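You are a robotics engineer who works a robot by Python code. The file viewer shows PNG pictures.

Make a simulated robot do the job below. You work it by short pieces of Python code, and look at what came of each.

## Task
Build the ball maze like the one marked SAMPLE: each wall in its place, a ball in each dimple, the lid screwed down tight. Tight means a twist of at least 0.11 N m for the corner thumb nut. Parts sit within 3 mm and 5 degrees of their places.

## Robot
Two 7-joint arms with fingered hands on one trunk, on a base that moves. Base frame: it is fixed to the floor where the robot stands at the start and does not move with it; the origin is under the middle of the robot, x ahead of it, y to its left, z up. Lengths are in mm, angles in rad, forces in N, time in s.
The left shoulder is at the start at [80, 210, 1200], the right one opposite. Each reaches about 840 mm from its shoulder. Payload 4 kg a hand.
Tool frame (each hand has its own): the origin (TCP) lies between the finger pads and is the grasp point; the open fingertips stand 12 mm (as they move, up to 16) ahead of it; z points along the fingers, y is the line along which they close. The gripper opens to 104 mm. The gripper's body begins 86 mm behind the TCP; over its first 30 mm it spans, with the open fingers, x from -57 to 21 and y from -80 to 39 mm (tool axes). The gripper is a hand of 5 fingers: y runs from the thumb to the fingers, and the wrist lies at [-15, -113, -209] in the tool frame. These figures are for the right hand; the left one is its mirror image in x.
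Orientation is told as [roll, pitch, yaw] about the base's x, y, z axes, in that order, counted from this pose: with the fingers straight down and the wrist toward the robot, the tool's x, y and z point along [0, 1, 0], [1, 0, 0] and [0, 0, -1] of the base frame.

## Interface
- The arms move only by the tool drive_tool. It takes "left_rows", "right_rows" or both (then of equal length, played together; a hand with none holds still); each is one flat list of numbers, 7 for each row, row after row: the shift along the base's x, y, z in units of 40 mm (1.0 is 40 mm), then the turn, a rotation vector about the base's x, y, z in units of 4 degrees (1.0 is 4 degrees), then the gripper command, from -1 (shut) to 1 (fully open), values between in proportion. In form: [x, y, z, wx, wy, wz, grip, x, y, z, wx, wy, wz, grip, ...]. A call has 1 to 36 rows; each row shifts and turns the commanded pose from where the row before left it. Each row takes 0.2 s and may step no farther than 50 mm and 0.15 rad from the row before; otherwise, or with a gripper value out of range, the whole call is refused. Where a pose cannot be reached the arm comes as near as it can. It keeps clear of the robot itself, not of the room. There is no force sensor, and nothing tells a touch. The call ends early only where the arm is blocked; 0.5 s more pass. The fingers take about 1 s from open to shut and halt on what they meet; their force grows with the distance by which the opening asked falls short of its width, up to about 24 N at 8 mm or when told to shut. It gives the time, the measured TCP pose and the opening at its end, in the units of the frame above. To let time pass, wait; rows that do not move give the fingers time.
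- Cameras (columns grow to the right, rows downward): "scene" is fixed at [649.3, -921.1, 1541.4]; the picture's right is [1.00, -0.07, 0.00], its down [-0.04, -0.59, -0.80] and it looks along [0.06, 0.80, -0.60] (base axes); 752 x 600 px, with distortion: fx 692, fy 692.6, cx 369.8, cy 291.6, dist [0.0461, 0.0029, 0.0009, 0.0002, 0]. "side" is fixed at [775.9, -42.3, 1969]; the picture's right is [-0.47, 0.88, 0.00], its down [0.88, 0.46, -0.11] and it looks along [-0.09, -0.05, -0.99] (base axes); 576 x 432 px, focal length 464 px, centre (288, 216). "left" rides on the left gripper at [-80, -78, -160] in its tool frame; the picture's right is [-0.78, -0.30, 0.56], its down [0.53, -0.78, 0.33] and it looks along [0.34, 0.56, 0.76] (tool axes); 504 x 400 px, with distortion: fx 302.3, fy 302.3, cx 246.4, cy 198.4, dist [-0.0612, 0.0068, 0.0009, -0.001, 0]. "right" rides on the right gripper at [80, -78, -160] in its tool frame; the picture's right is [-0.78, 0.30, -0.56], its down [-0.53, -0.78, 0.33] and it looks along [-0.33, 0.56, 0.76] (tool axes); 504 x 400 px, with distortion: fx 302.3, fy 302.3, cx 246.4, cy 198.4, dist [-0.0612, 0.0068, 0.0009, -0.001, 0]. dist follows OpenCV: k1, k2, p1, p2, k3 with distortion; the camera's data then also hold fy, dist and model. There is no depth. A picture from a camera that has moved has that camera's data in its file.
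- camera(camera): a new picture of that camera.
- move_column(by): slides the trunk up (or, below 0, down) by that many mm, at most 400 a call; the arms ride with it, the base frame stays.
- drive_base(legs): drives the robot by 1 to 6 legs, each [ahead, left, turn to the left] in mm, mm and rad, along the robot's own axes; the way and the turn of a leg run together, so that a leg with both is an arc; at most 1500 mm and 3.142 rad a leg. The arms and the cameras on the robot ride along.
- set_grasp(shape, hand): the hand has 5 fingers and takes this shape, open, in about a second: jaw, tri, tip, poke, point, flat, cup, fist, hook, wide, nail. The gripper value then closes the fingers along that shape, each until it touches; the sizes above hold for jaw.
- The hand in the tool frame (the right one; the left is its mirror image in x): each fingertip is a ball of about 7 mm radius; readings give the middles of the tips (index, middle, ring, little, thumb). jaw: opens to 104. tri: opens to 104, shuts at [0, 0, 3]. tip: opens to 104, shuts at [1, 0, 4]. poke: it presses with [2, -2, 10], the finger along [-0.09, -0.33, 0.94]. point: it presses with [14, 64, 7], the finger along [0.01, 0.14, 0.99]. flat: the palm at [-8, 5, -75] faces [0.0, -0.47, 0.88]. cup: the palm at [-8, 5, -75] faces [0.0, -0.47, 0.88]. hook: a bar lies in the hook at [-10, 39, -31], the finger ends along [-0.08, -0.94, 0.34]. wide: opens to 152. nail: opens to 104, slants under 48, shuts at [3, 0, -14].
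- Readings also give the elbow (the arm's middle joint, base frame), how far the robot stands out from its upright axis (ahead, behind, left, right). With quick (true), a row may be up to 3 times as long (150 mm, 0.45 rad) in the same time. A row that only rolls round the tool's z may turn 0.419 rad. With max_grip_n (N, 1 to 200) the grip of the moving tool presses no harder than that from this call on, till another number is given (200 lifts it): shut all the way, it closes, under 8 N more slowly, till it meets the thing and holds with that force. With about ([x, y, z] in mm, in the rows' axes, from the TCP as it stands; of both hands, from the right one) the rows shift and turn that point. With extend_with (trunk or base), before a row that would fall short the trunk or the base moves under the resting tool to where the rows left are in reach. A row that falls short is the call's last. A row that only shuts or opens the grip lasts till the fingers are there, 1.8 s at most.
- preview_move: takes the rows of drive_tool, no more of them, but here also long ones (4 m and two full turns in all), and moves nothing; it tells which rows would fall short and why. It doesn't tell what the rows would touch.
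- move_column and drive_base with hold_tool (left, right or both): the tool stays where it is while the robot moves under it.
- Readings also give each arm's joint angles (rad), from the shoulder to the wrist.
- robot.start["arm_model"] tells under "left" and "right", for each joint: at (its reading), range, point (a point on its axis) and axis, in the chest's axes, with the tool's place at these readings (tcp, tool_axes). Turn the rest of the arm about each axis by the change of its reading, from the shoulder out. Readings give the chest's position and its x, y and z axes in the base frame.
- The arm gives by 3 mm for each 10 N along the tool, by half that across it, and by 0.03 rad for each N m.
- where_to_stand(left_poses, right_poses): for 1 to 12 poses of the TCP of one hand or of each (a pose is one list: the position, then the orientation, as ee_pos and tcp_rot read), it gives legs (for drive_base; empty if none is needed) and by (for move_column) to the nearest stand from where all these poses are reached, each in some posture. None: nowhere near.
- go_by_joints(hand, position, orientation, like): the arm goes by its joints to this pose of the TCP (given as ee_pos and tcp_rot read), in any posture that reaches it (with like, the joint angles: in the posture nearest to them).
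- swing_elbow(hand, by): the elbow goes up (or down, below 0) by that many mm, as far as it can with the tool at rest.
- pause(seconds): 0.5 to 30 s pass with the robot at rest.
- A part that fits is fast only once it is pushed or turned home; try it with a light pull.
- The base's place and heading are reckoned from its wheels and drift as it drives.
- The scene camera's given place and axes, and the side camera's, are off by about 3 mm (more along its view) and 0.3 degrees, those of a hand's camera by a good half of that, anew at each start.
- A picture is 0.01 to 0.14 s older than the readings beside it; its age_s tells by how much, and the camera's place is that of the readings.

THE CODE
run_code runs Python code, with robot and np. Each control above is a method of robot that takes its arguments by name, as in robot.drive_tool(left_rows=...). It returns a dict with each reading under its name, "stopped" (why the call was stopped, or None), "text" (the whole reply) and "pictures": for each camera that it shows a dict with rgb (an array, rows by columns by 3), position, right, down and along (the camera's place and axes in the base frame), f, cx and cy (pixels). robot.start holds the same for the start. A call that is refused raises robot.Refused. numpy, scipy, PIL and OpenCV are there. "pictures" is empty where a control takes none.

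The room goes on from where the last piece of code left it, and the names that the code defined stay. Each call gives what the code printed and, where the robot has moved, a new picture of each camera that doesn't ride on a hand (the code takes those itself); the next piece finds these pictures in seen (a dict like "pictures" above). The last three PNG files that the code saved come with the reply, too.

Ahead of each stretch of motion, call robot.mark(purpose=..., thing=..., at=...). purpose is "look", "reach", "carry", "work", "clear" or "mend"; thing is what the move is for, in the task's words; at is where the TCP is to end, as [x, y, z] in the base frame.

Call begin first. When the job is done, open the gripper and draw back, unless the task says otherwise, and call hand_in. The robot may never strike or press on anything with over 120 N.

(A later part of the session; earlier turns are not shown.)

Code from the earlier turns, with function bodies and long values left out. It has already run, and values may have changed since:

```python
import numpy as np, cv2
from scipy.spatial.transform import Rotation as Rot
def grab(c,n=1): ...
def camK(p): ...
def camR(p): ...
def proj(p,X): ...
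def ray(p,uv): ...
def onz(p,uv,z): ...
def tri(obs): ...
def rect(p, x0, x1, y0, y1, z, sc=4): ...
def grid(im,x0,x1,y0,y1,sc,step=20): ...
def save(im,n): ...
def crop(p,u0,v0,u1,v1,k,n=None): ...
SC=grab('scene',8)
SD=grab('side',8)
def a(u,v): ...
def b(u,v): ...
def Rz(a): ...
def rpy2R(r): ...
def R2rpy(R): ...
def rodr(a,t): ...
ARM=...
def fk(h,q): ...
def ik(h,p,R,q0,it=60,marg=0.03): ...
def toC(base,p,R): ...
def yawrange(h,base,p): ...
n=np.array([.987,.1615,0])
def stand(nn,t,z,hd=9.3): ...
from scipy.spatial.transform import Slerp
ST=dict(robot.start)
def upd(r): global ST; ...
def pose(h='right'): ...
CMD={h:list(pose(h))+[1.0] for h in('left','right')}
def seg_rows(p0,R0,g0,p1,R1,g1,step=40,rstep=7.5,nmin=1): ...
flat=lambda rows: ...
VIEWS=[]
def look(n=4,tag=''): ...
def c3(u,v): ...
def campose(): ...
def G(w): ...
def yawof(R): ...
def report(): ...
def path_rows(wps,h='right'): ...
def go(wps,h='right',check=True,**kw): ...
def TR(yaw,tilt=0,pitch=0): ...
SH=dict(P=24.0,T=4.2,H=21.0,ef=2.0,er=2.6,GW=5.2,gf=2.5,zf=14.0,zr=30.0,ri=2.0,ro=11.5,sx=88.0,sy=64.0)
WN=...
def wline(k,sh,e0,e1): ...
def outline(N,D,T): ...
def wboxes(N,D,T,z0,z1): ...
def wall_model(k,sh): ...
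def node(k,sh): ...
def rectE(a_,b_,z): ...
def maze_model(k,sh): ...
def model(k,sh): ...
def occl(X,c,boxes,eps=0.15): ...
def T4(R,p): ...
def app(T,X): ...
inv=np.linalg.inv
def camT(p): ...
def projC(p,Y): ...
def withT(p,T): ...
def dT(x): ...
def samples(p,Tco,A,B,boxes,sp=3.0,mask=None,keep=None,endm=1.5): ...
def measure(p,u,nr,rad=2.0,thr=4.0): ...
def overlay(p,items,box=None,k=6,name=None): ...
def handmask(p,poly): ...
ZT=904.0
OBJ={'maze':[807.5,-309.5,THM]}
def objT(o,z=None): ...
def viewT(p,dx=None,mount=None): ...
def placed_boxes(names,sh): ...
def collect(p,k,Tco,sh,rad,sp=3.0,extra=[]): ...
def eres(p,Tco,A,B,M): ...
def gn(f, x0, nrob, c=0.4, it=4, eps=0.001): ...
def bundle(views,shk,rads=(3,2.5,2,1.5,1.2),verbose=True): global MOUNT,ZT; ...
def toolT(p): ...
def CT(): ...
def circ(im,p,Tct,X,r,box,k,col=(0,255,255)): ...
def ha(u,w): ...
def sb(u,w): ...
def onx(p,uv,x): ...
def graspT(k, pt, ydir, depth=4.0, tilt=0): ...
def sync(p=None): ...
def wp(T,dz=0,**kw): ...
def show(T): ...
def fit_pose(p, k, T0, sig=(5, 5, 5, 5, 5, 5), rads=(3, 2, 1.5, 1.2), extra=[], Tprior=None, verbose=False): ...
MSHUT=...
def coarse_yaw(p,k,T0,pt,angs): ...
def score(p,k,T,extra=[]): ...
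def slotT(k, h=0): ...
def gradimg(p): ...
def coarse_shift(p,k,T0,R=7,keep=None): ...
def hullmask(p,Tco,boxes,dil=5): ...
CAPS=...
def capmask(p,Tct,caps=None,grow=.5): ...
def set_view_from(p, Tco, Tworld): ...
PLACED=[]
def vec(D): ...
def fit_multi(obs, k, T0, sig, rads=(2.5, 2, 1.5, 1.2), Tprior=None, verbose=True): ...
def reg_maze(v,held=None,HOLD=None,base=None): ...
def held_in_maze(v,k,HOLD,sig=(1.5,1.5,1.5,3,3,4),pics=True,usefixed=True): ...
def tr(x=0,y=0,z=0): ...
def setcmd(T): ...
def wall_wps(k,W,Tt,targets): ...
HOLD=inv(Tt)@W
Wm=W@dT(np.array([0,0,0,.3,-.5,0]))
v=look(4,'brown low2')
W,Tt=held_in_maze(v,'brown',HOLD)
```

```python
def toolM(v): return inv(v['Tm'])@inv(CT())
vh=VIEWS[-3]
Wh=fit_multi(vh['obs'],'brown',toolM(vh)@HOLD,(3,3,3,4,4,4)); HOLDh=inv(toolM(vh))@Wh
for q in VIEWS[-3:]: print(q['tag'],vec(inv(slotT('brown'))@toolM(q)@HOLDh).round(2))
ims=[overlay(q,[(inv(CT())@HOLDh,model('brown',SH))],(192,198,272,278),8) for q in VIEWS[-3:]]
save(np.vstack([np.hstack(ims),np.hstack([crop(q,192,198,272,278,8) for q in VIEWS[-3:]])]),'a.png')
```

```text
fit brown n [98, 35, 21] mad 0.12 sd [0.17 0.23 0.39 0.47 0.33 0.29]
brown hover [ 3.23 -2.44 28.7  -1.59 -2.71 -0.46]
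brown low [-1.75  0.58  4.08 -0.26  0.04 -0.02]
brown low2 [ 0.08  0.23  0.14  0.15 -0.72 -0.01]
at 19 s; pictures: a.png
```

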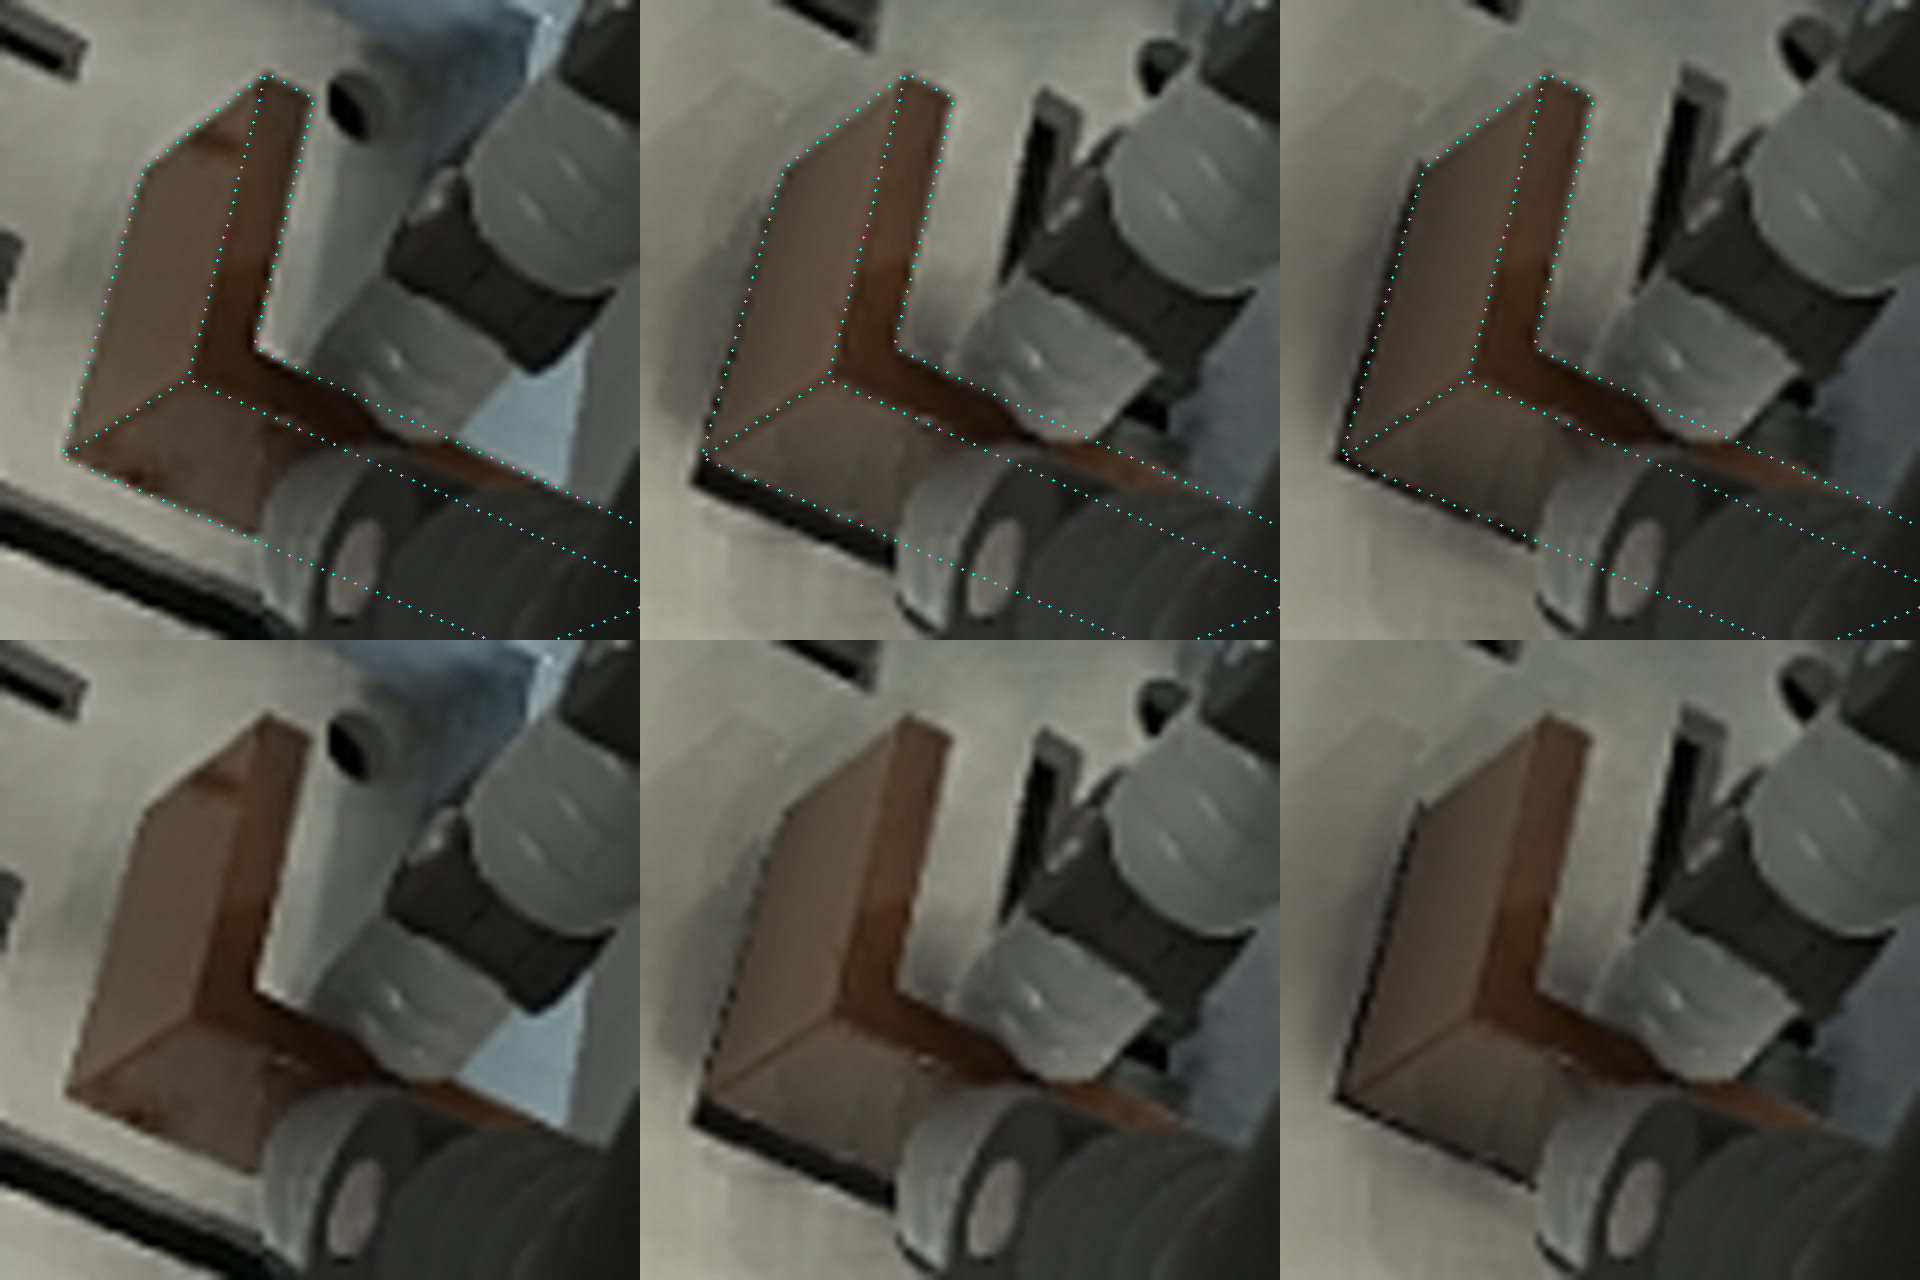

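```python
HOLD=HOLDh
def wall_top_model(k,sh):
    A,B,bx=wall_model(k,sh); m=len(A)//3; A=A.copy(); A[2*m:,2]=7.0
    return np.vstack([A[:m],A[2*m:]]),np.vstack([B[:m],B[2*m:]]),bx
def model(k,sh):
    if k=='maze': return maze_model(k,sh)
    if k.endswith('^'): return wall_top_model(k[:-1],sh)
    return wall_model(k,sh)
def check_low(k,HOLD,tag='',pic=True,sig=(.7,.7,1.5,2,3,2)):
    v=look(4,k+' '+tag); reg_maze(v,k,HOLD); Tt=toolM(v); W0=Tt@HOLD
    vv=dict(v); vv['mask']=MSHUT
    W=fit_multi([(vv,v['Tm'],1.0,[])],k+'^',W0,sig,rads=(2,1.5,1.2),verbose=False)
    print(' by hold',vec(inv(slotT(k))@W0).round(2),' by top edges',vec(inv(slotT(k))@W).round(2))
    if pic:
        c=projC(v,app(v['Tm']@W0,np.mean(model(k,SH)[0],0))).round().astype(int); box=(c[0]-50,c[1]-50,c[0]+50,c[1]+50)
        save(np.hstack([overlay(v,[(v['Tm']@W0,model(k,SH))],box,7),crop(v,*box,7)]),'a.png')
    return v,W0,W,Tt
robot.mark(purpose='work',thing='brown wall',at=[802,-365,930])
Tt=toolM(VIEWS[-1]); W=Tt@HOLD
go(wall_wps('brown',W,Tt,[(0,0.1,-4.3,2.3)])); report()
v,W0,W,Tt=check_low('brown',HOLD,'in')
```

```text
t 19.4 tcp [ 802.  -364.2  930. ] [ 1.66 -5.21  1.15] | cam [ 802.1 -364.8  928.9] [ 1.7  -5.25  1.21] | cmd [ 802.4 -365.4  929.6] [ 1.73 -4.88  1.28] 
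  w 1.2 tips [2.6, 4.4, 4.3] [-0.3, -7.8, 2.8] elbow [432.5, -243.4, 1016.3] q [1.538, 0.258, -0.572, 1.672, 0.56, -1.272, -0.564] chest z 1309.3
 fit maze n 1511 mad 0.09 sd [0.02 0.04 0.05 0.04 0.04 0.02]
 by hold [-0.39  0.83 -3.93  0.36 -0.25 -0.03]  by top edges [-0.45  0.79 -4.46 -0.24  0.23 -0.34]
at 19 s; pictures: scene, side, a.png
```

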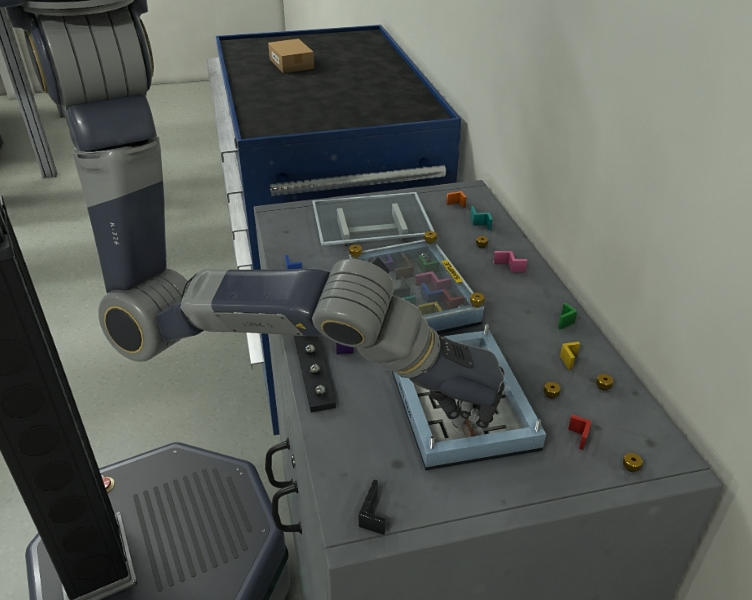

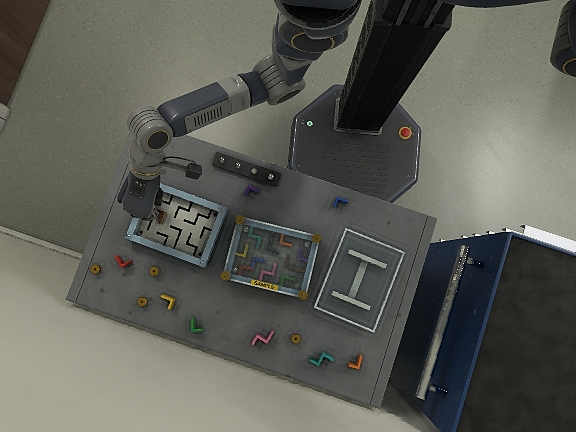

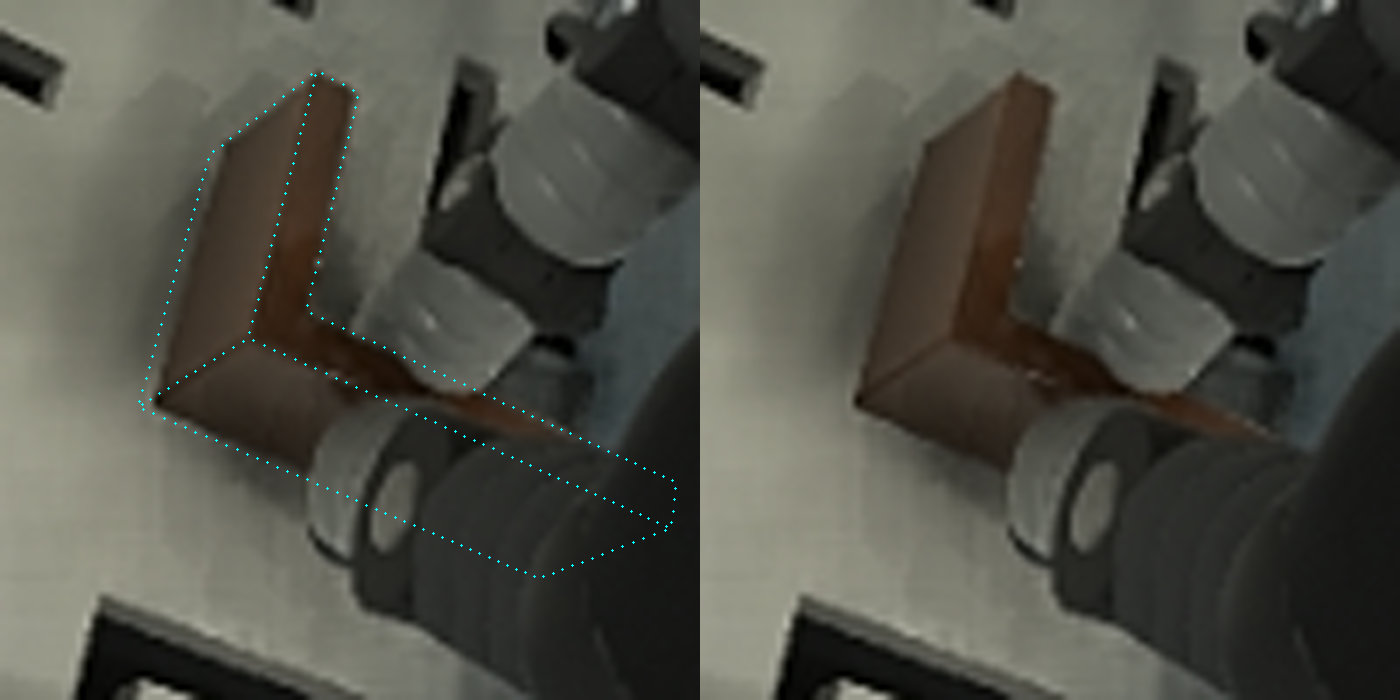

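```python
vh=VIEWS[-4]; Tsm=inv(viewT(SC))@objT(OBJ['maze'])
def drawpts(p,Tco,X,box,k,im=None,col=(255,0,0)):
    im=crop(p,*box,k).copy() if im is None else im
    for x,y in projC(p,app(Tco,X)): cv2.circle(im,(int((x-box[0]+.5)*k),int((y-box[1]+.5)*k)),1,col,-1)
    return im
def ring(c,r,m=24):
    a_=np.linspace(0,2*np.pi,m,endpoint=False); return np.array(c)+np.c_[r*np.cos(a_),r*np.sin(a_),np.zeros(m)]
def studpts(sx,sy,h,r=2.5): return np.vstack([ring([i*sx,j*sy,z],r,14) for i in(-1,1) for j in(-1,1) for z in(SH['zr'],SH['zr']+h)])
ims=[]
for p,Tco,c in[(SC,Tsm,(1,1)),(SC,Tsm,(1,-1)),(SC,Tsm,(-1,1)),(SC,Tsm,(-1,-1)),(vh,vh['Tm'],(1,-1)),(VIEWS[2],inv(viewT(VIEWS[2]))@objT(OBJ['maze']),(-1,1))]:
    u=projC(p,app(Tco,[c[0]*88.5,c[1]*64.5,38])).round().astype(int); box=(u[0]-18,u[1]-18,u[0]+18,u[1]+18)
    ims.append(drawpts(p,Tco,studpts(88.5,64.5,17),box,14))
save(np.vstack([np.hstack(ims[:3]),np.hstack(ims[3:])]),'a.png')
print(vec(inv(graspT('brown',(16,0),90))@inv(HOLD)).round(2))
# room wall: junction of wall and its shadow is unclear, use table's back edge
for uv in[(0,405),(400,478),(800,562)]: print(onz(withT(VIEWS[2],viewT(VIEWS[2])),c3(*uv),ZT)@n)
```

```text
[-1.18  0.44 -0.04 -4.97  1.47  5.98]
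992.075790218913
993.850054461632
992.6722416714593
at 19 s; pictures: a.png
```

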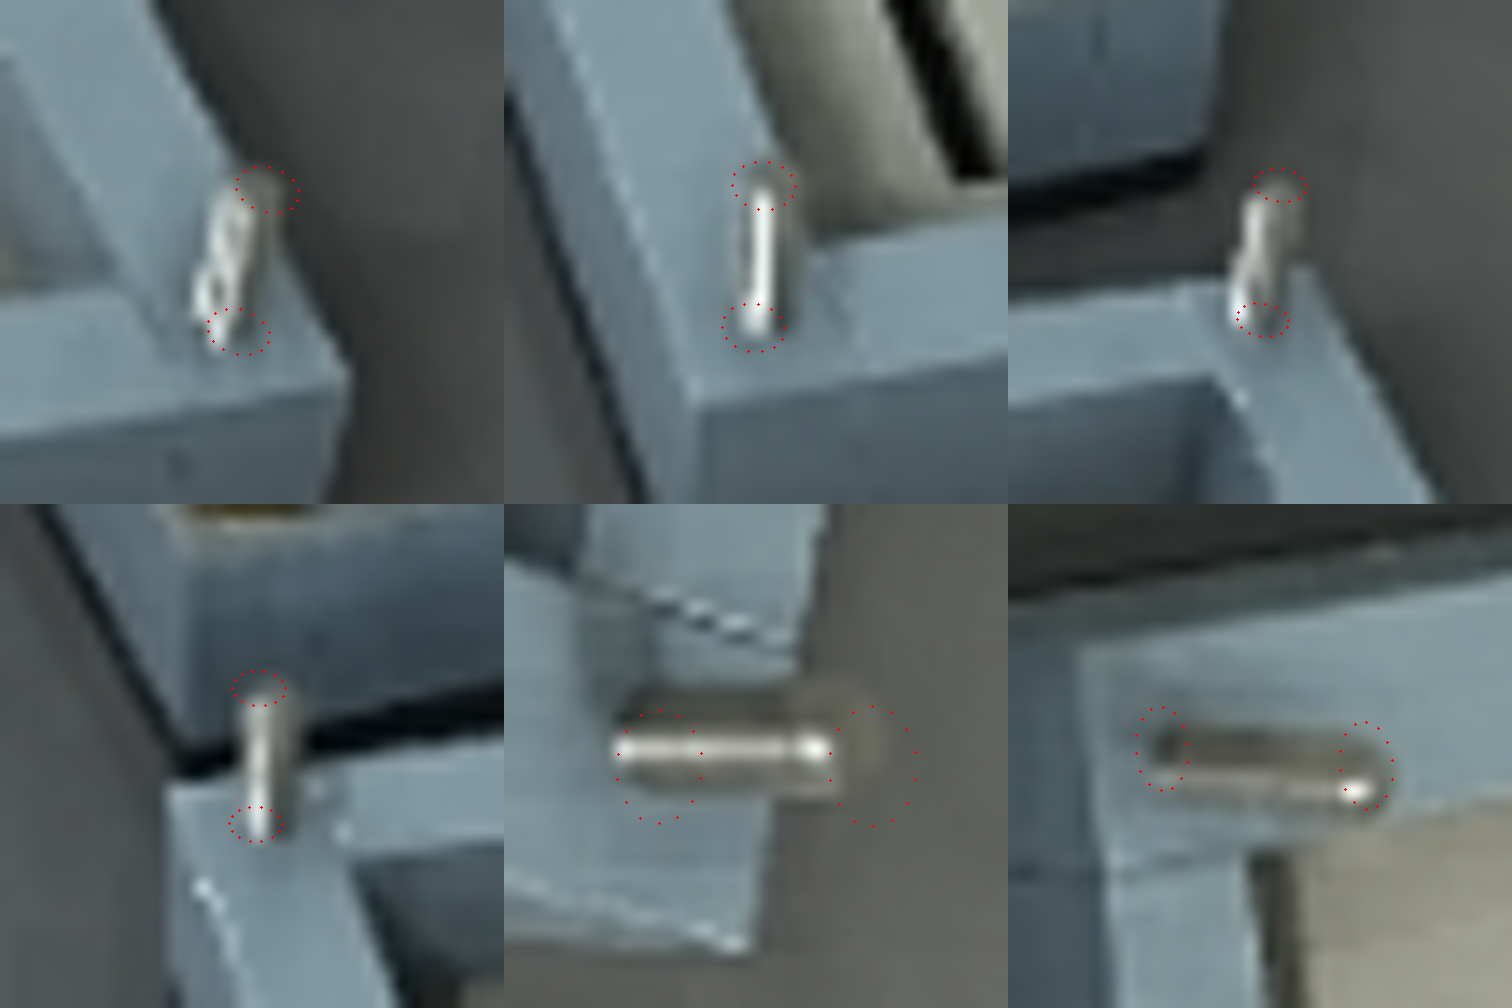

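```python
SH.update(sx=87.6,sy=63.6); STH=17.0
Hi=inv(HOLD); PC=np.array([0.8,0,3.6]); PC[1]=-app(Hi,PC)[1]/Hi[1,1]; print('pinch centre',PC,app(Hi,PC))
ROFF=Rot.from_rotvec([-5,0,6],degrees=True).as_matrix()
def graspT(k,pt,ydir,depth=4.0,tilt=0):
    R=TR(ydir,tilt)@ROFF; return T4(R,np.r_[pt,SH['H']-depth]-R@PC)
CAP2=[((0,-9,3),(0,-21,-20),7.4),((1.5,6,4),(3,14,-13),7.4)]+CAPS[1:3]+CAPS[4:]
CNM=['thumbtip','idxtip','th2','th3','idx2','idx3','m1','m2','m3','r1','r2','r3','l1','l2','l3','p1','p2','p3','wrist','cam','camarm']
def cappts(T,opn=0):
    out=[]
    for i,(a_,b_,r) in enumerate(CAP2):
        X=np.linspace(a_,b_,15).astype(float)
        if i<2: X[:,1]+=opn*(1 if i else -1)
        out.append((app(T,X),r))
    return out
def boxd(X,lo,hi): return np.linalg.norm(np.maximum(np.maximum(lo-X,X-hi),0),axis=1).min()
def maze_obst(names):
    ob=[('rim',lo,hi) for lo,hi in model('maze',SH)[2]]
    for w in names:
        for lo,hi in wall_model(w,SH)[2]: o=np.r_[node(w,SH),SH['zf']-4.3]; ob.append((w,lo+o,hi+o))
    for i in(-1,1):
        for j in(-1,1): c=np.array([i*SH['sx'],j*SH['sy'],0]); ob.append(('stud',c-[2.5,2.5,0],c+[2.5,2.5,SH['zr']+STH]))
    return ob
def clear(T,ob,opn=0,top=3):
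    d=sorted((round(boxd(X,lo,hi)-r,1),CNM[i],nm) for i,(X,r) in enumerate(cappts(T,opn)) for nm,lo,hi in ob); return [(float(a_),b_,c_) for a_,b_,c_ in d[:top]]
def wallgap(T): return min((round(1000-(X@n).max()-r),CNM[i]) for i,(X,r) in enumerate(cappts(T,9)))
def chestT(): return np.array(ST['chest position']),np.array(ST['chest axes']).T
def iksolve(T,q0):
    c,Rc=chestT(); return ik('right',Rc.T@(T[:3,3]-c),Rc.T@T[:3,:3],q0,200)
def reachinfo(T):
    c,Rc=chestT(); s=c+Rc@ARM['right']['P'][1]; return round(np.linalg.norm(app(T,[-15,-113.5,-209.3])-s))
print('tilt+ leans the wrist toward tool x of',(TR(0,0).T@TR(0,10)@[0,0,-100]).round())
PLAN={'red':((13,0),90,0),'yellow':((0,13),180,0),'green':((13,0),90,22),'orange':((0,12),180,0),'teal':((0,12),180,-15),'pink':((0,-12.5),0,-15),'blue':((0,-12.5),0,0),'purple':((12.5,0),90,0),'black':((13.5,0),90,0)}
done=['brown']
for k,(pt,yd,ti) in PLAN.items():
    g=graspT(k,pt,yd,4,ti); Tg=objT(OBJ[k])@g; Tm_=slotT(k,-4.3)@g; Tw=objT(OBJ['maze'])@Tm_
    print(k,'pick yaw',round(yawof(Tg)),'d',reachinfo(Tg),'room wall',wallgap(Tg),'| place yaw',round(yawof(Tw)),'d',reachinfo(Tw),clear(Tm_,maze_obst(done),3.0)); done.append(k)
for pt,yd,ti in[((0,12),180,0),((0,12),180,-25),((0,12),180,15),((12,0),270,0),((24,-13),180,0)]:
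    g=graspT('teal',pt,yd,4,ti); Tg=objT(OBJ['teal'])@g; Tm_=slotT('teal',-4.3)@g; Tw=objT(OBJ['maze'])@Tm_
    print(pt,yd,ti,round(yawof(Tg)),reachinfo(Tg),wallgap(Tg),round(yawof(Tw)),reachinfo(Tw),clear(Tm_,maze_obst(['yellow']),3.0))
```

```text
pinch centre [ 0.8        -1.25103835  3.6       ] [16.57680733 -0.         17.88603665]
tilt+ leans the wrist toward tool x of [-17.   0. -98.]
red pick yaw -36 d 475 room wall (98, 'idx3') | place yaw 1 d 305 [(-0.8, 'thumbtip', 'rim'), (7.0, 'th2', 'rim'), (24.5, 'idxtip', 'rim')]
yellow pick yaw 1 d 469 room wall (50, 'm1') | place yaw 91 d 486 [(1.9, 'idxtip', 'rim'), (6.1, 'idx2', 'rim'), (18.0, 'm1', 'rim')]
green pick yaw -70 d 498 room wall (35, 'cam') | place yaw 0 d 416 [(-0.9, 'thumbtip', 'rim'), (1.8, 'idxtip', 'brown'), (5.5, 'idx2', 'brown')]
orange pick yaw 6 d 531 room wall (38, 'm1') | place yaw 91 d 561 [(1.8, 'idxtip', 'rim'), (2.5, 'thumbtip', 'rim'), (7.5, 'idx2', 'rim')]
teal pick yaw -6 d 554 room wall (20, 'p2') | place yaw 93 d 484 [(1.8, 'idxtip', 'rim'), (2.0, 'idxtip', 'rim'), (2.4, 'thumbtip', 'rim')]
pink pick yaw 82 d 524 room wall (18, 'l1') | place yaw -87 d 420 [(1.5, 'idxtip', 'rim'), (1.9, 'thumbtip', 'rim'), (2.3, 'thumbtip', 'red')]
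blue pick yaw 91 d 282 room wall (348, 'p1') | place yaw -89 d 391 [(2.0, 'thumbtip', 'red'), (4.1, 'thumbtip', 'yellow'), (4.1, 'thumbtip', 'yellow')]
purple pick yaw 83 d 353 room wall (310, 'p1') | place yaw 1 d 401 [(-0.6, 'thumbtip', 'brown'), (1.3, 'idxtip', 'rim'), (2.0, 'thumbtip', 'rim')]
black pick yaw 59 d 510 room wall (346, 'p1') | place yaw 1 d 360 [(3.9, 'thumbtip', 'pink'), (4.9, 'idxtip', 'orange'), (4.9, 'idxtip', 'orange')]
(0, 12) 180 0 -7 520 (24, 'm1') 91 524 [(1.0, 'm1', 'stud'), (1.5, 'm2', 'stud'), (1.8, 'idxtip', 'rim')]
(0, 12) 180 -25 -4 579 (17, 'p2') 94 464 [(1.6, 'idxtip', 'rim'), (2.1, 'idxtip', 'rim'), (2.3, 'thumbtip', 'rim')]
(0, 12) 180 15 -8 496 (25, 'm1') 90 569 [(-1.9, 'm1', 'stud'), (-1.5, 'm2', 'stud'), (0.6, 'idxtip', 'rim')]
(12, 0) 270 0 83 570 (6, 'p1') -179 584 [(-0.8, 'thumbtip', 'rim'), (6.1, 'idxtip', 'yellow'), (7.0, 'th2', 'rim')]
(24, -13) 180 0 -7 518 (43, 'm1') 91 516 [(5.6, 'idxtip', 'yellow'), (8.3, 'idx2', 'yellow'), (21.8, 'm1', 'stud')]
at 19 s; pictures: none, as the robot has not moved
```

```python
PLAN['green']=((13,0),90,18)
ONTABLE=[k for k in WN if k!='brown']
SAMPLE_T=T4(Rz(13.9-90),[775.9,-85.4,ZT])
def world_obst(skip=()):
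    ob=[(objT(OBJ['maze']),maze_obst([w for w in PLACED if w not in skip]))]
    ob.append((SAMPLE_T,[('sample',np.array([-96,-72,0]),np.array([96,72,34]))]+[('snut',np.array([i*87.6-11,j*63.6-11,0]),np.array([i*87.6+11,j*63.6+11,50])) for i in(-1,1) for j in(-1,1)]))
    for k in ONTABLE:
        if k not in skip: ob.append((objT(OBJ[k]),[(k,lo,hi) for lo,hi in wall_model(k,SH)[2]]))
    ob.append((np.eye(4),[(nm,np.array(lo,float),np.array(hi,float)) for nm,lo,hi in EXTRA if nm not in skip]))
    return ob
EXTRA=[('table',(560,-520,800),(1080,280,ZT)),('lid',(622,30,ZT),(833,196,ZT+32)),('rack',(596,-312,ZT),(655,-150,ZT+26))]+[('nut%d'%i,(x-12,y-12,ZT),(x+12,y+12,ZT+16)) for i,(x,y) in enumerate([(985,-424),(927,-304),(999,-295),(910,47)])]
def path_clear(Ts,held=None,HOLD=None,skip=(),opn=0):
    ob=world_obst(skip); res=[]
    for i,T in enumerate(Ts):
        parts=[(X,r,CNM[j]) for j,(X,r) in enumerate(cappts(T,opn))]
        if held:
            A,B,_=wall_model(held,SH); parts.append((app(T@HOLD,np.vstack([A,(A+B)/2])),0,'held'))
        for X,r,nm in parts:
            res.append((round(1000-(X@n).max()-r,1),i,nm,'roomwall'))
            if X[:,2].min()-r>ZT+70: continue
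            for To,bs in ob:
                Y=app(inv(To),X)
                for o,lo,hi in bs: res.append((round(boxd(Y,lo,hi)-r,1),i,nm,o))
    res.sort(); out=[];s=set()
    for z in res:
        if z[3] not in s: s.add(z[3]); out.append((float(z[0]),)+z[1:])
    return out[:4]
def unwrap_yaw(y): return (y+160)%360-160
def fly_poses(T0,T1,lift=24,drop=10,zc=988,step=44,rstep=7.8,bow=None):
    a0=T0[:3,3]+[0,0,lift]; a1=T1[:3,3]+[0,0,drop]
    y0,y1=unwrap_yaw(yawof(T0)),unwrap_yaw(yawof(T1))
    sl=Slerp([0,1],Rot.from_matrix([Rz(-y0)@T0[:3,:3],Rz(-y1)@T1[:3,:3]]))
    s=np.linspace(0,1,300); D=np.linalg.norm((a1-a0)[:2]); e=min(.3,25/max(D,1))
    h=np.cumsum(np.minimum(1,np.minimum(s,1-s)/.18)+.02); h=(h-h[0])/(h[-1]-h[0])
    z=np.where(s<.5,a0[2]+(max(zc,a0[2])-a0[2])*np.sin(np.minimum(1,s/.22)*np.pi/2),a1[2]+(max(zc,a1[2])-a1[2])*np.sin(np.minimum(1,(1-s)/.22)*np.pi/2))
    hi0,hi1=max(zc,a0[2]),max(zc,a1[2]); z=z+np.where(s<.5,(hi1-hi0)*h,(hi0-hi1)*(1-h))
    Pp=np.c_[a0[:2]+np.outer(h,(a1-a0)[:2])+(0 if bow is None else np.outer(np.sin(np.pi*h),bow)),z]
    Rs=np.array([Rz(y0+(y1-y0)*x)@sl(x).as_matrix() for x in h])
    dr=np.degrees(Rot.from_matrix(Rs[1:]@Rs[:-1].transpose(0,2,1)).magnitude()); dp=np.linalg.norm(np.diff(Pp,axis=0),axis=1)
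    vmax=step*np.minimum(1,.45+np.minimum(s,1-s)[1:]*3.5)
    c=np.r_[0,np.cumsum(np.maximum(dp/vmax,dr/rstep))]; N=int(np.ceil(c[-1])); idx=np.clip(np.searchsorted(c,np.linspace(0,c[-1],N+1)[1:]-1e-9),0,299)
    Ts=[]
    if lift>0: Ts+=[tr(0,0,lift*.35)@T0,tr(0,0,lift)@T0]
    Ts+=[T4(Rs[i],Pp[i]) for i in idx]
    if drop>0: Ts.append(T1)
    return Ts
def cmdT(): return T4(CMD['right'][1],CMD['right'][0])
def fly(T1,g=None,held=None,HOLD=None,skip=(),pre=[],minclear=3,dry=False,**kw):
    Ts=fly_poses(cmdT(),T1,**kw); i0=2 if kw.get('lift',24)>0 else 0
    cl=path_clear(Ts[i0:],held,HOLD,skip,0 if held else 9); print('rows',len(Ts),'clear',cl)
    if cl[0][0]<minclear: raise RuntimeError('path too close')
    wps=list(pre)+[wp(T,step=50,rstep=8.55) for T in Ts]
    if g is not None:
        for w in wps[len(pre)+i0+1:]: w['g']=g
    if dry: print(robot.preview_move(right_rows=flat(path_rows(wps)[0]))['text']); return
    go(wps); report()
def pickT(k): return objT(OBJ[k])@graspT(k,PLAN[k][0],PLAN[k][1],3.8,PLAN[k][2])
robot.mark(purpose='clear',thing='brown wall',at=[802,-365,955])
setcmd(objT(OBJ['maze'])@Tt)
go([wp(tr(0,0,-.5)@cmdT(),g=G(9))]); report(); PLACED.append('brown')
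v=look(4,'brown open'); crop(v,170,170,310,310,7,'b.png')
robot.mark(purpose='reach',thing='red wall',at=list(pickT('red')[:3,3]))
fly(tr(0,0,18)@pickT('red'),G(22))
v=look(4,'red pre'); overlay(v,[(inv(viewT(v))@objT(OBJ['red']),model('red',SH))],(120,150,330,350),6,'a.png');
```

```text
t 20.7 tcp [ 804.5 -365.9  930.2] [ 1.66 -5.27  1.32] | cam [ 804.8 -364.2  929.6] [ 1.67 -5.33  1.28] | cmd [ 802.9 -364.8  929.6] [ 1.51 -5.27  1.27] 
  w 8.6 tips [0.8, 12.1, 4.7] [0.1, -12.5, 3.0] elbow [428.9, -242.7, 1014.6] q [1.536, 0.26, -0.572, 1.667, 0.564, -1.271, -0.564] chest z 1309.3
rows 10 clear [(9.1, 7, 'thumbtip', 'red'), (24.9, 7, 'idxtip', 'nut0'), (27.7, 7, 'thumbtip', 'table'), (32.1, 7, 'thumbtip', 'rim')]
t 23.1 tcp [ 941.9 -385.4  936.5] [  0.46  -4.64 -36.27] | cam [ 942.7 -387.4  938. ] [  0.3   -4.79 -36.24] | cmd [ 942.6 -386.6  940.2] [  0.26  -4.99 -36.45] 
  w 21.3 tips [-0.4, 18.4, 4.1] [0.3, -19.7, 2.8] elbow [534.8, -296.9, 1059.0] q [1.07, 0.635, -0.602, 1.241, -0.017, -1.14, 0.571] chest z 1308.9
at 23 s; pictures: scene, side, b.png, a.png
```

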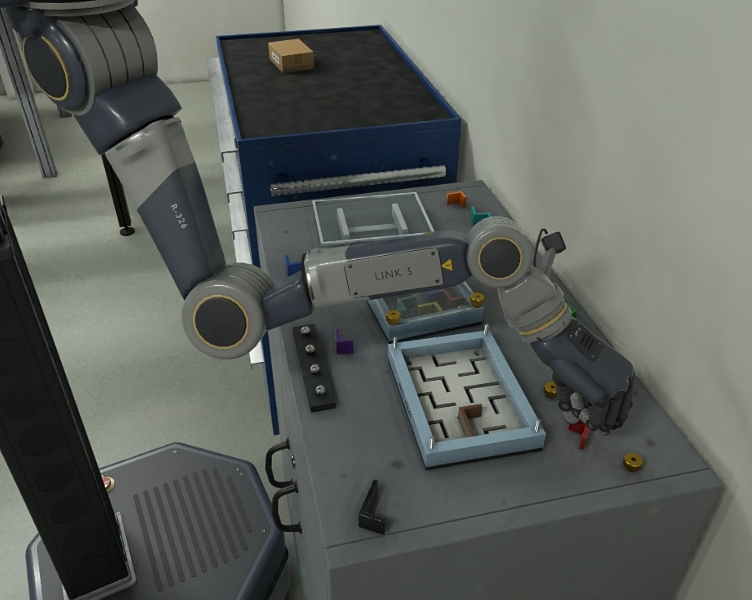

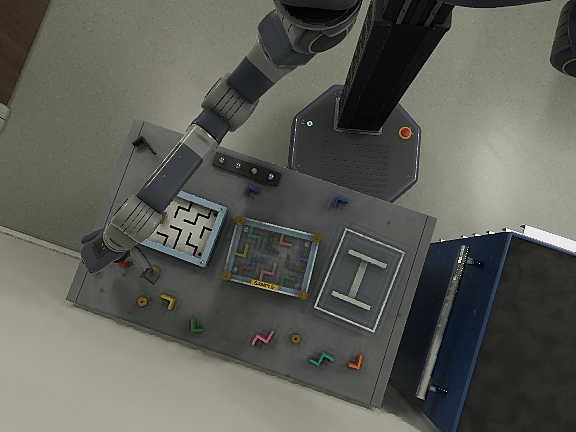

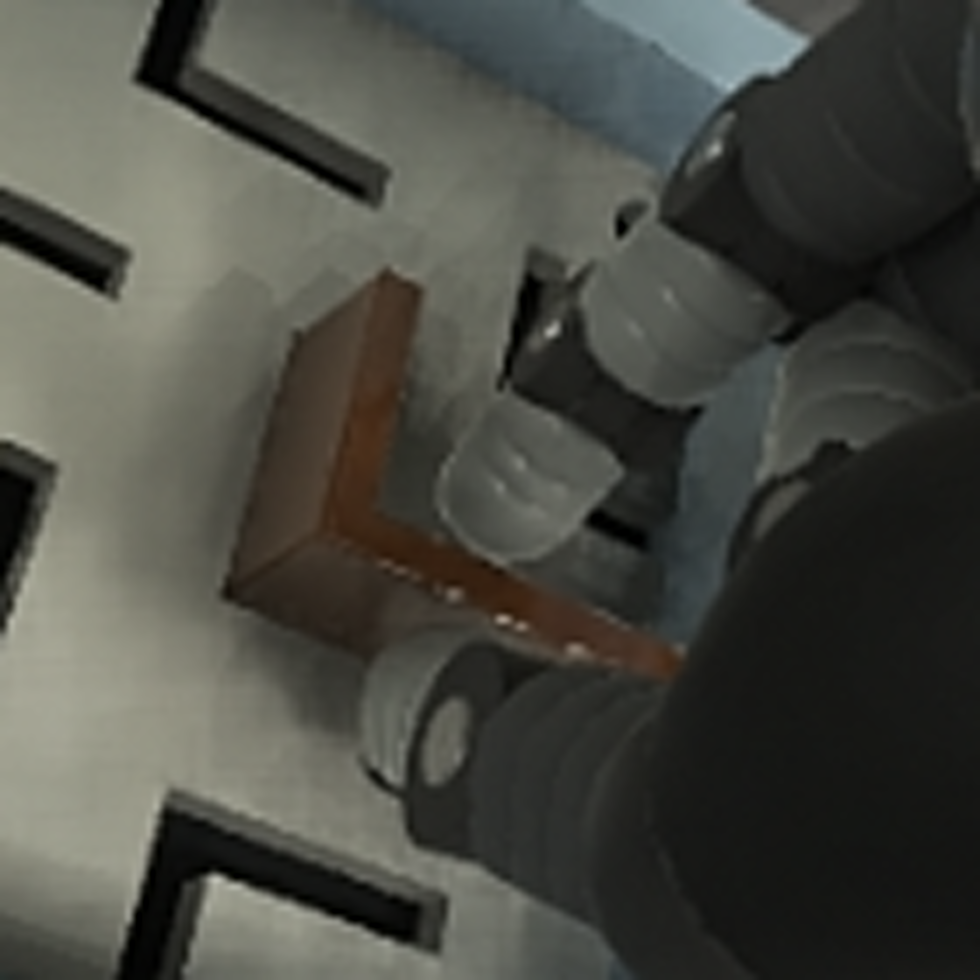

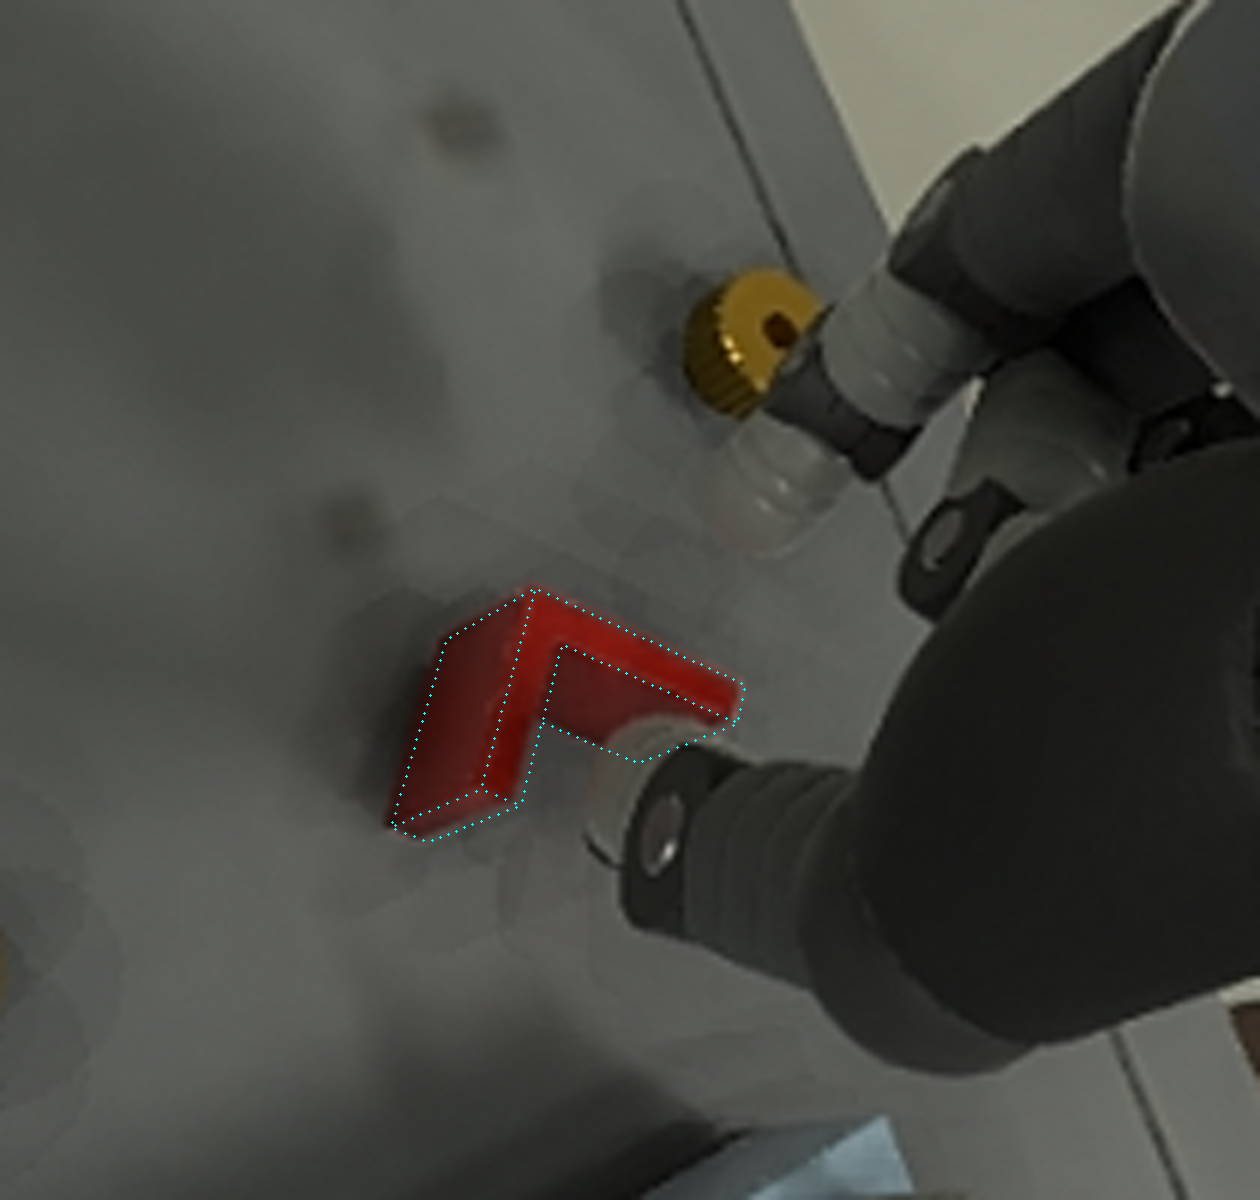

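```python
MOPEN=VIEWS[2]['mask']
def locate(v,k):
    v['mask']=MOPEN; v['dx']=np.zeros(6); T0=inv(viewT(v))@objT(OBJ[k])
    T=fit_pose(v,k,coarse_shift(v,k,T0,5),sig=(4,4,.9,.2,.2,3),Tprior=T0,verbose=True)
    print(' off from map',vec(inv(T0)@T).round(2)); v['Tw']=T; return T
def gT(k): return graspT(k,PLAN[k][0],PLAN[k][1],3.8,PLAN[k][2])
def pick(k,v=None,close=True):
    v=VIEWS[-1] if v is None else v
    T=locate(v,k); Wk=objT(OBJ[k]); setcmd(Wk@inv(T)@inv(CT()))
    go([wp(Wk@gT(k),step=10)])
    v=look(4,k+' at'); T=locate(v,k); Tt=inv(T)@inv(CT()); e=app(Tt,PC)-app(gT(k),PC); print(' pinch centre error',e.round(2))
    im1=overlay(v,[(T,model(k,SH))],(170,175,310,315),5)
    setcmd(Wk@Tt)
    if np.abs(e).max()>4: save(im1,'a.png'); raise RuntimeError('far off')
    wps=[wp(Wk@gT(k))] if np.abs(e).max()>1.0 else []
    go(wps+[dict(g=-1)],max_grip_n=12); report()
    v=look(4,k+' shut'); v['mask']=MSHUT; T0=inv(CT())@inv(gT(k))
    T=fit_pose(v,k,coarse_shift(v,k,T0,3),sig=(2,2,1,3,3,4),Tprior=T0,verbose=True); H=CT()@T
    print(' hold vs plan',vec(gT(k)@H).round(2))
    save(np.hstack([im1,overlay(v,[(T,model(k,SH))],(170,175,310,315),5)]),'b.png')
    ONTABLE.remove(k); return H
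HOLD=pick('red')
```

```text
fit red n 91 mad 0.16 sd [0.32 0.36 0.76 0.19 0.19 0.48]
 off from map [-0.66  0.24 -0.17  0.03 -0.   -0.89]
 fit red n 95 mad 0.22 sd [0.34 0.36 0.68 0.2  0.19 0.43]
 off from map [ 0.43  0.4  -0.14 -0.01  0.05 -0.84]
 pinch centre error [-0.87 -0.25 -0.16]
t 25.3 tcp [ 943.1 -385.3  924. ] [  0.46  -4.81 -37.47] | cam [ 942.8 -386.6  922.1] [  0.37  -5.08 -37.44] | cmd [ 942.8 -385.8  922.1] [  0.33  -5.1  -36.58] 
  w 1.8 tips [1.1, 4.6, 4.0] [0.5, -8.8, 2.7] elbow [535.9, -293.8, 1056.9] q [1.056, 0.618, -0.602, 1.211, -0.052, -1.105, 0.609] chest z 1310.1
 fit red n 70 mad 0.14 sd [0.35 0.42 0.79 0.82 0.47 0.63]
 hold vs plan [ 0.12 -0.89 -0.38  1.67  0.16 -0.21]
at 25 s; pictures: scene, side, b.png
```

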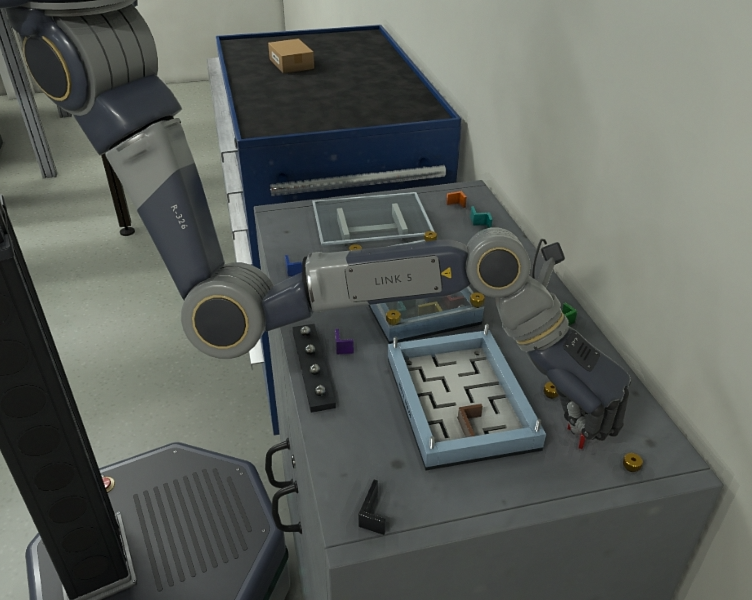

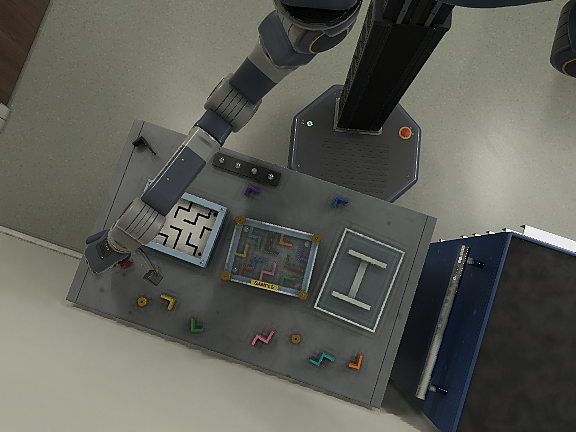

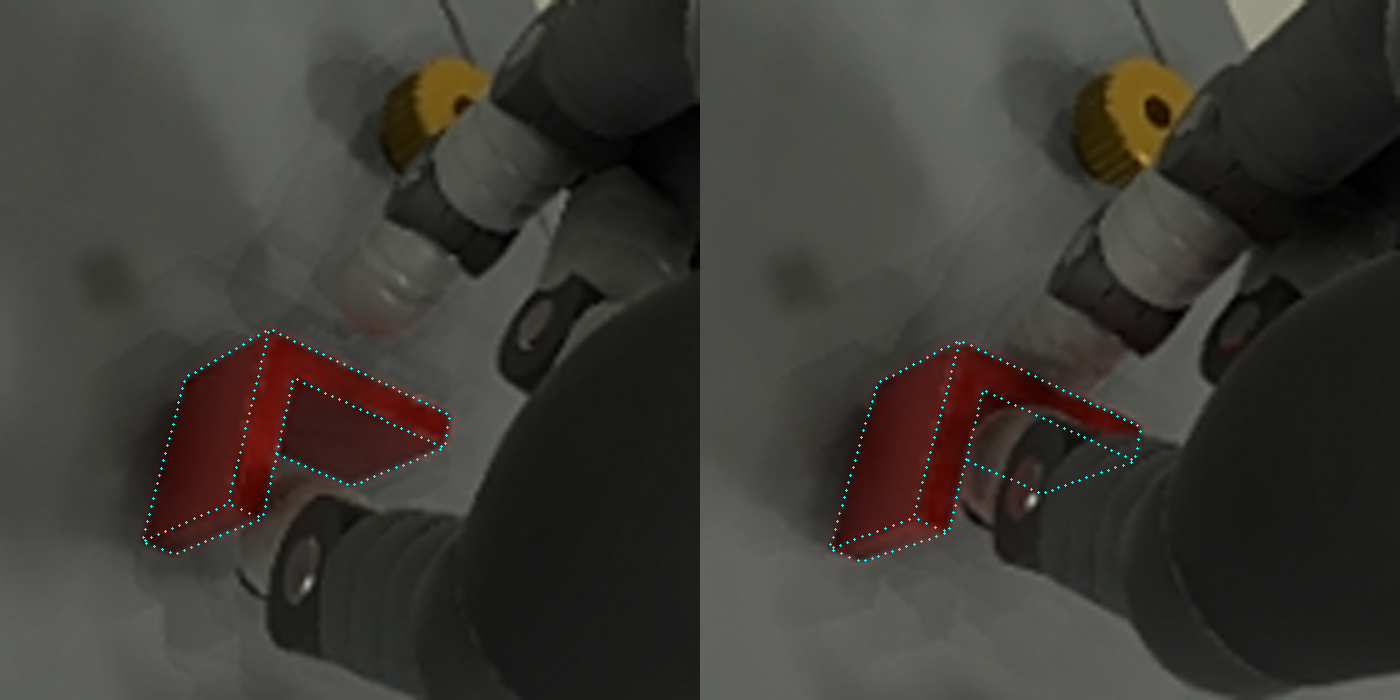

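```python
def away(k):
    d=np.array(WN[k][1],float)-WN[k][0]; return d/np.linalg.norm(d)
def carry(k,HOLD,**kw):
    M=objT(OBJ['maze']); o=away(k)*1.5
    robot.mark(purpose='carry',thing=k+' wall',at=[float(x) for x in (M@slotT(k,-4)@inv(HOLD))[:3,3]])
    fly(M@tr(o[0],o[1],0)@slotT(k,25)@inv(HOLD),held=k,HOLD=HOLD,lift=20,**kw)
    v=look(4,k+' hover'); W,Tt=held_in_maze(v,k,HOLD); H=inv(Tt)@W
    print(' hold change',vec(inv(HOLD)@H).round(2)); return H
HOLD=carry('red',HOLD)
```

```text
rows 10 clear [(7.6, 7, 'held', 'rim'), (23.4, 6, 'held', 'stud'), (36.7, 7, 'held', 'table'), (41.8, 3, 'held', 'brown')]
t 27.8 tcp [ 768.  -268.8  960. ] [-0.11 -3.15  0.97] | cam [ 769.3 -268.7  961.1] [-0.19 -3.18  1.13] | cmd [ 768.8 -269.   959.3] [-0.07 -3.34  1.56] 
  w 0.5 tips [2.3, 4.5, 3.5] [0.5, -8.8, 2.7] elbow [403.3, -188.2, 1007.6] q [1.415, 0.042, -0.628, 2.012, 0.293, -1.393, -0.372] chest z 1310.1
 fit maze n 686 mad 0.09 sd [0.1  0.1  0.13 0.09 0.08 0.03]
 fit red n [76] mad 0.17 sd [0.43 0.51 0.91 0.92 0.42 0.6 ]
 fit red n [79, 29, 11] mad 0.16 sd [0.22 0.2  0.41 0.68 0.39 0.39]
 hand only [ 0.01  0.7  25.41 -3.41  0.49  4.94] 
 all cams  [-0.77 -0.3  27.26 -3.09  0.08  5.63] | view dx [-0.65  0.59  0.35  0.02  0.15  0.12]
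 hold change [-0.75 -2.2   1.06 -3.04  0.22  6.2 ]
at 28 s; pictures: scene, side, a.png
```

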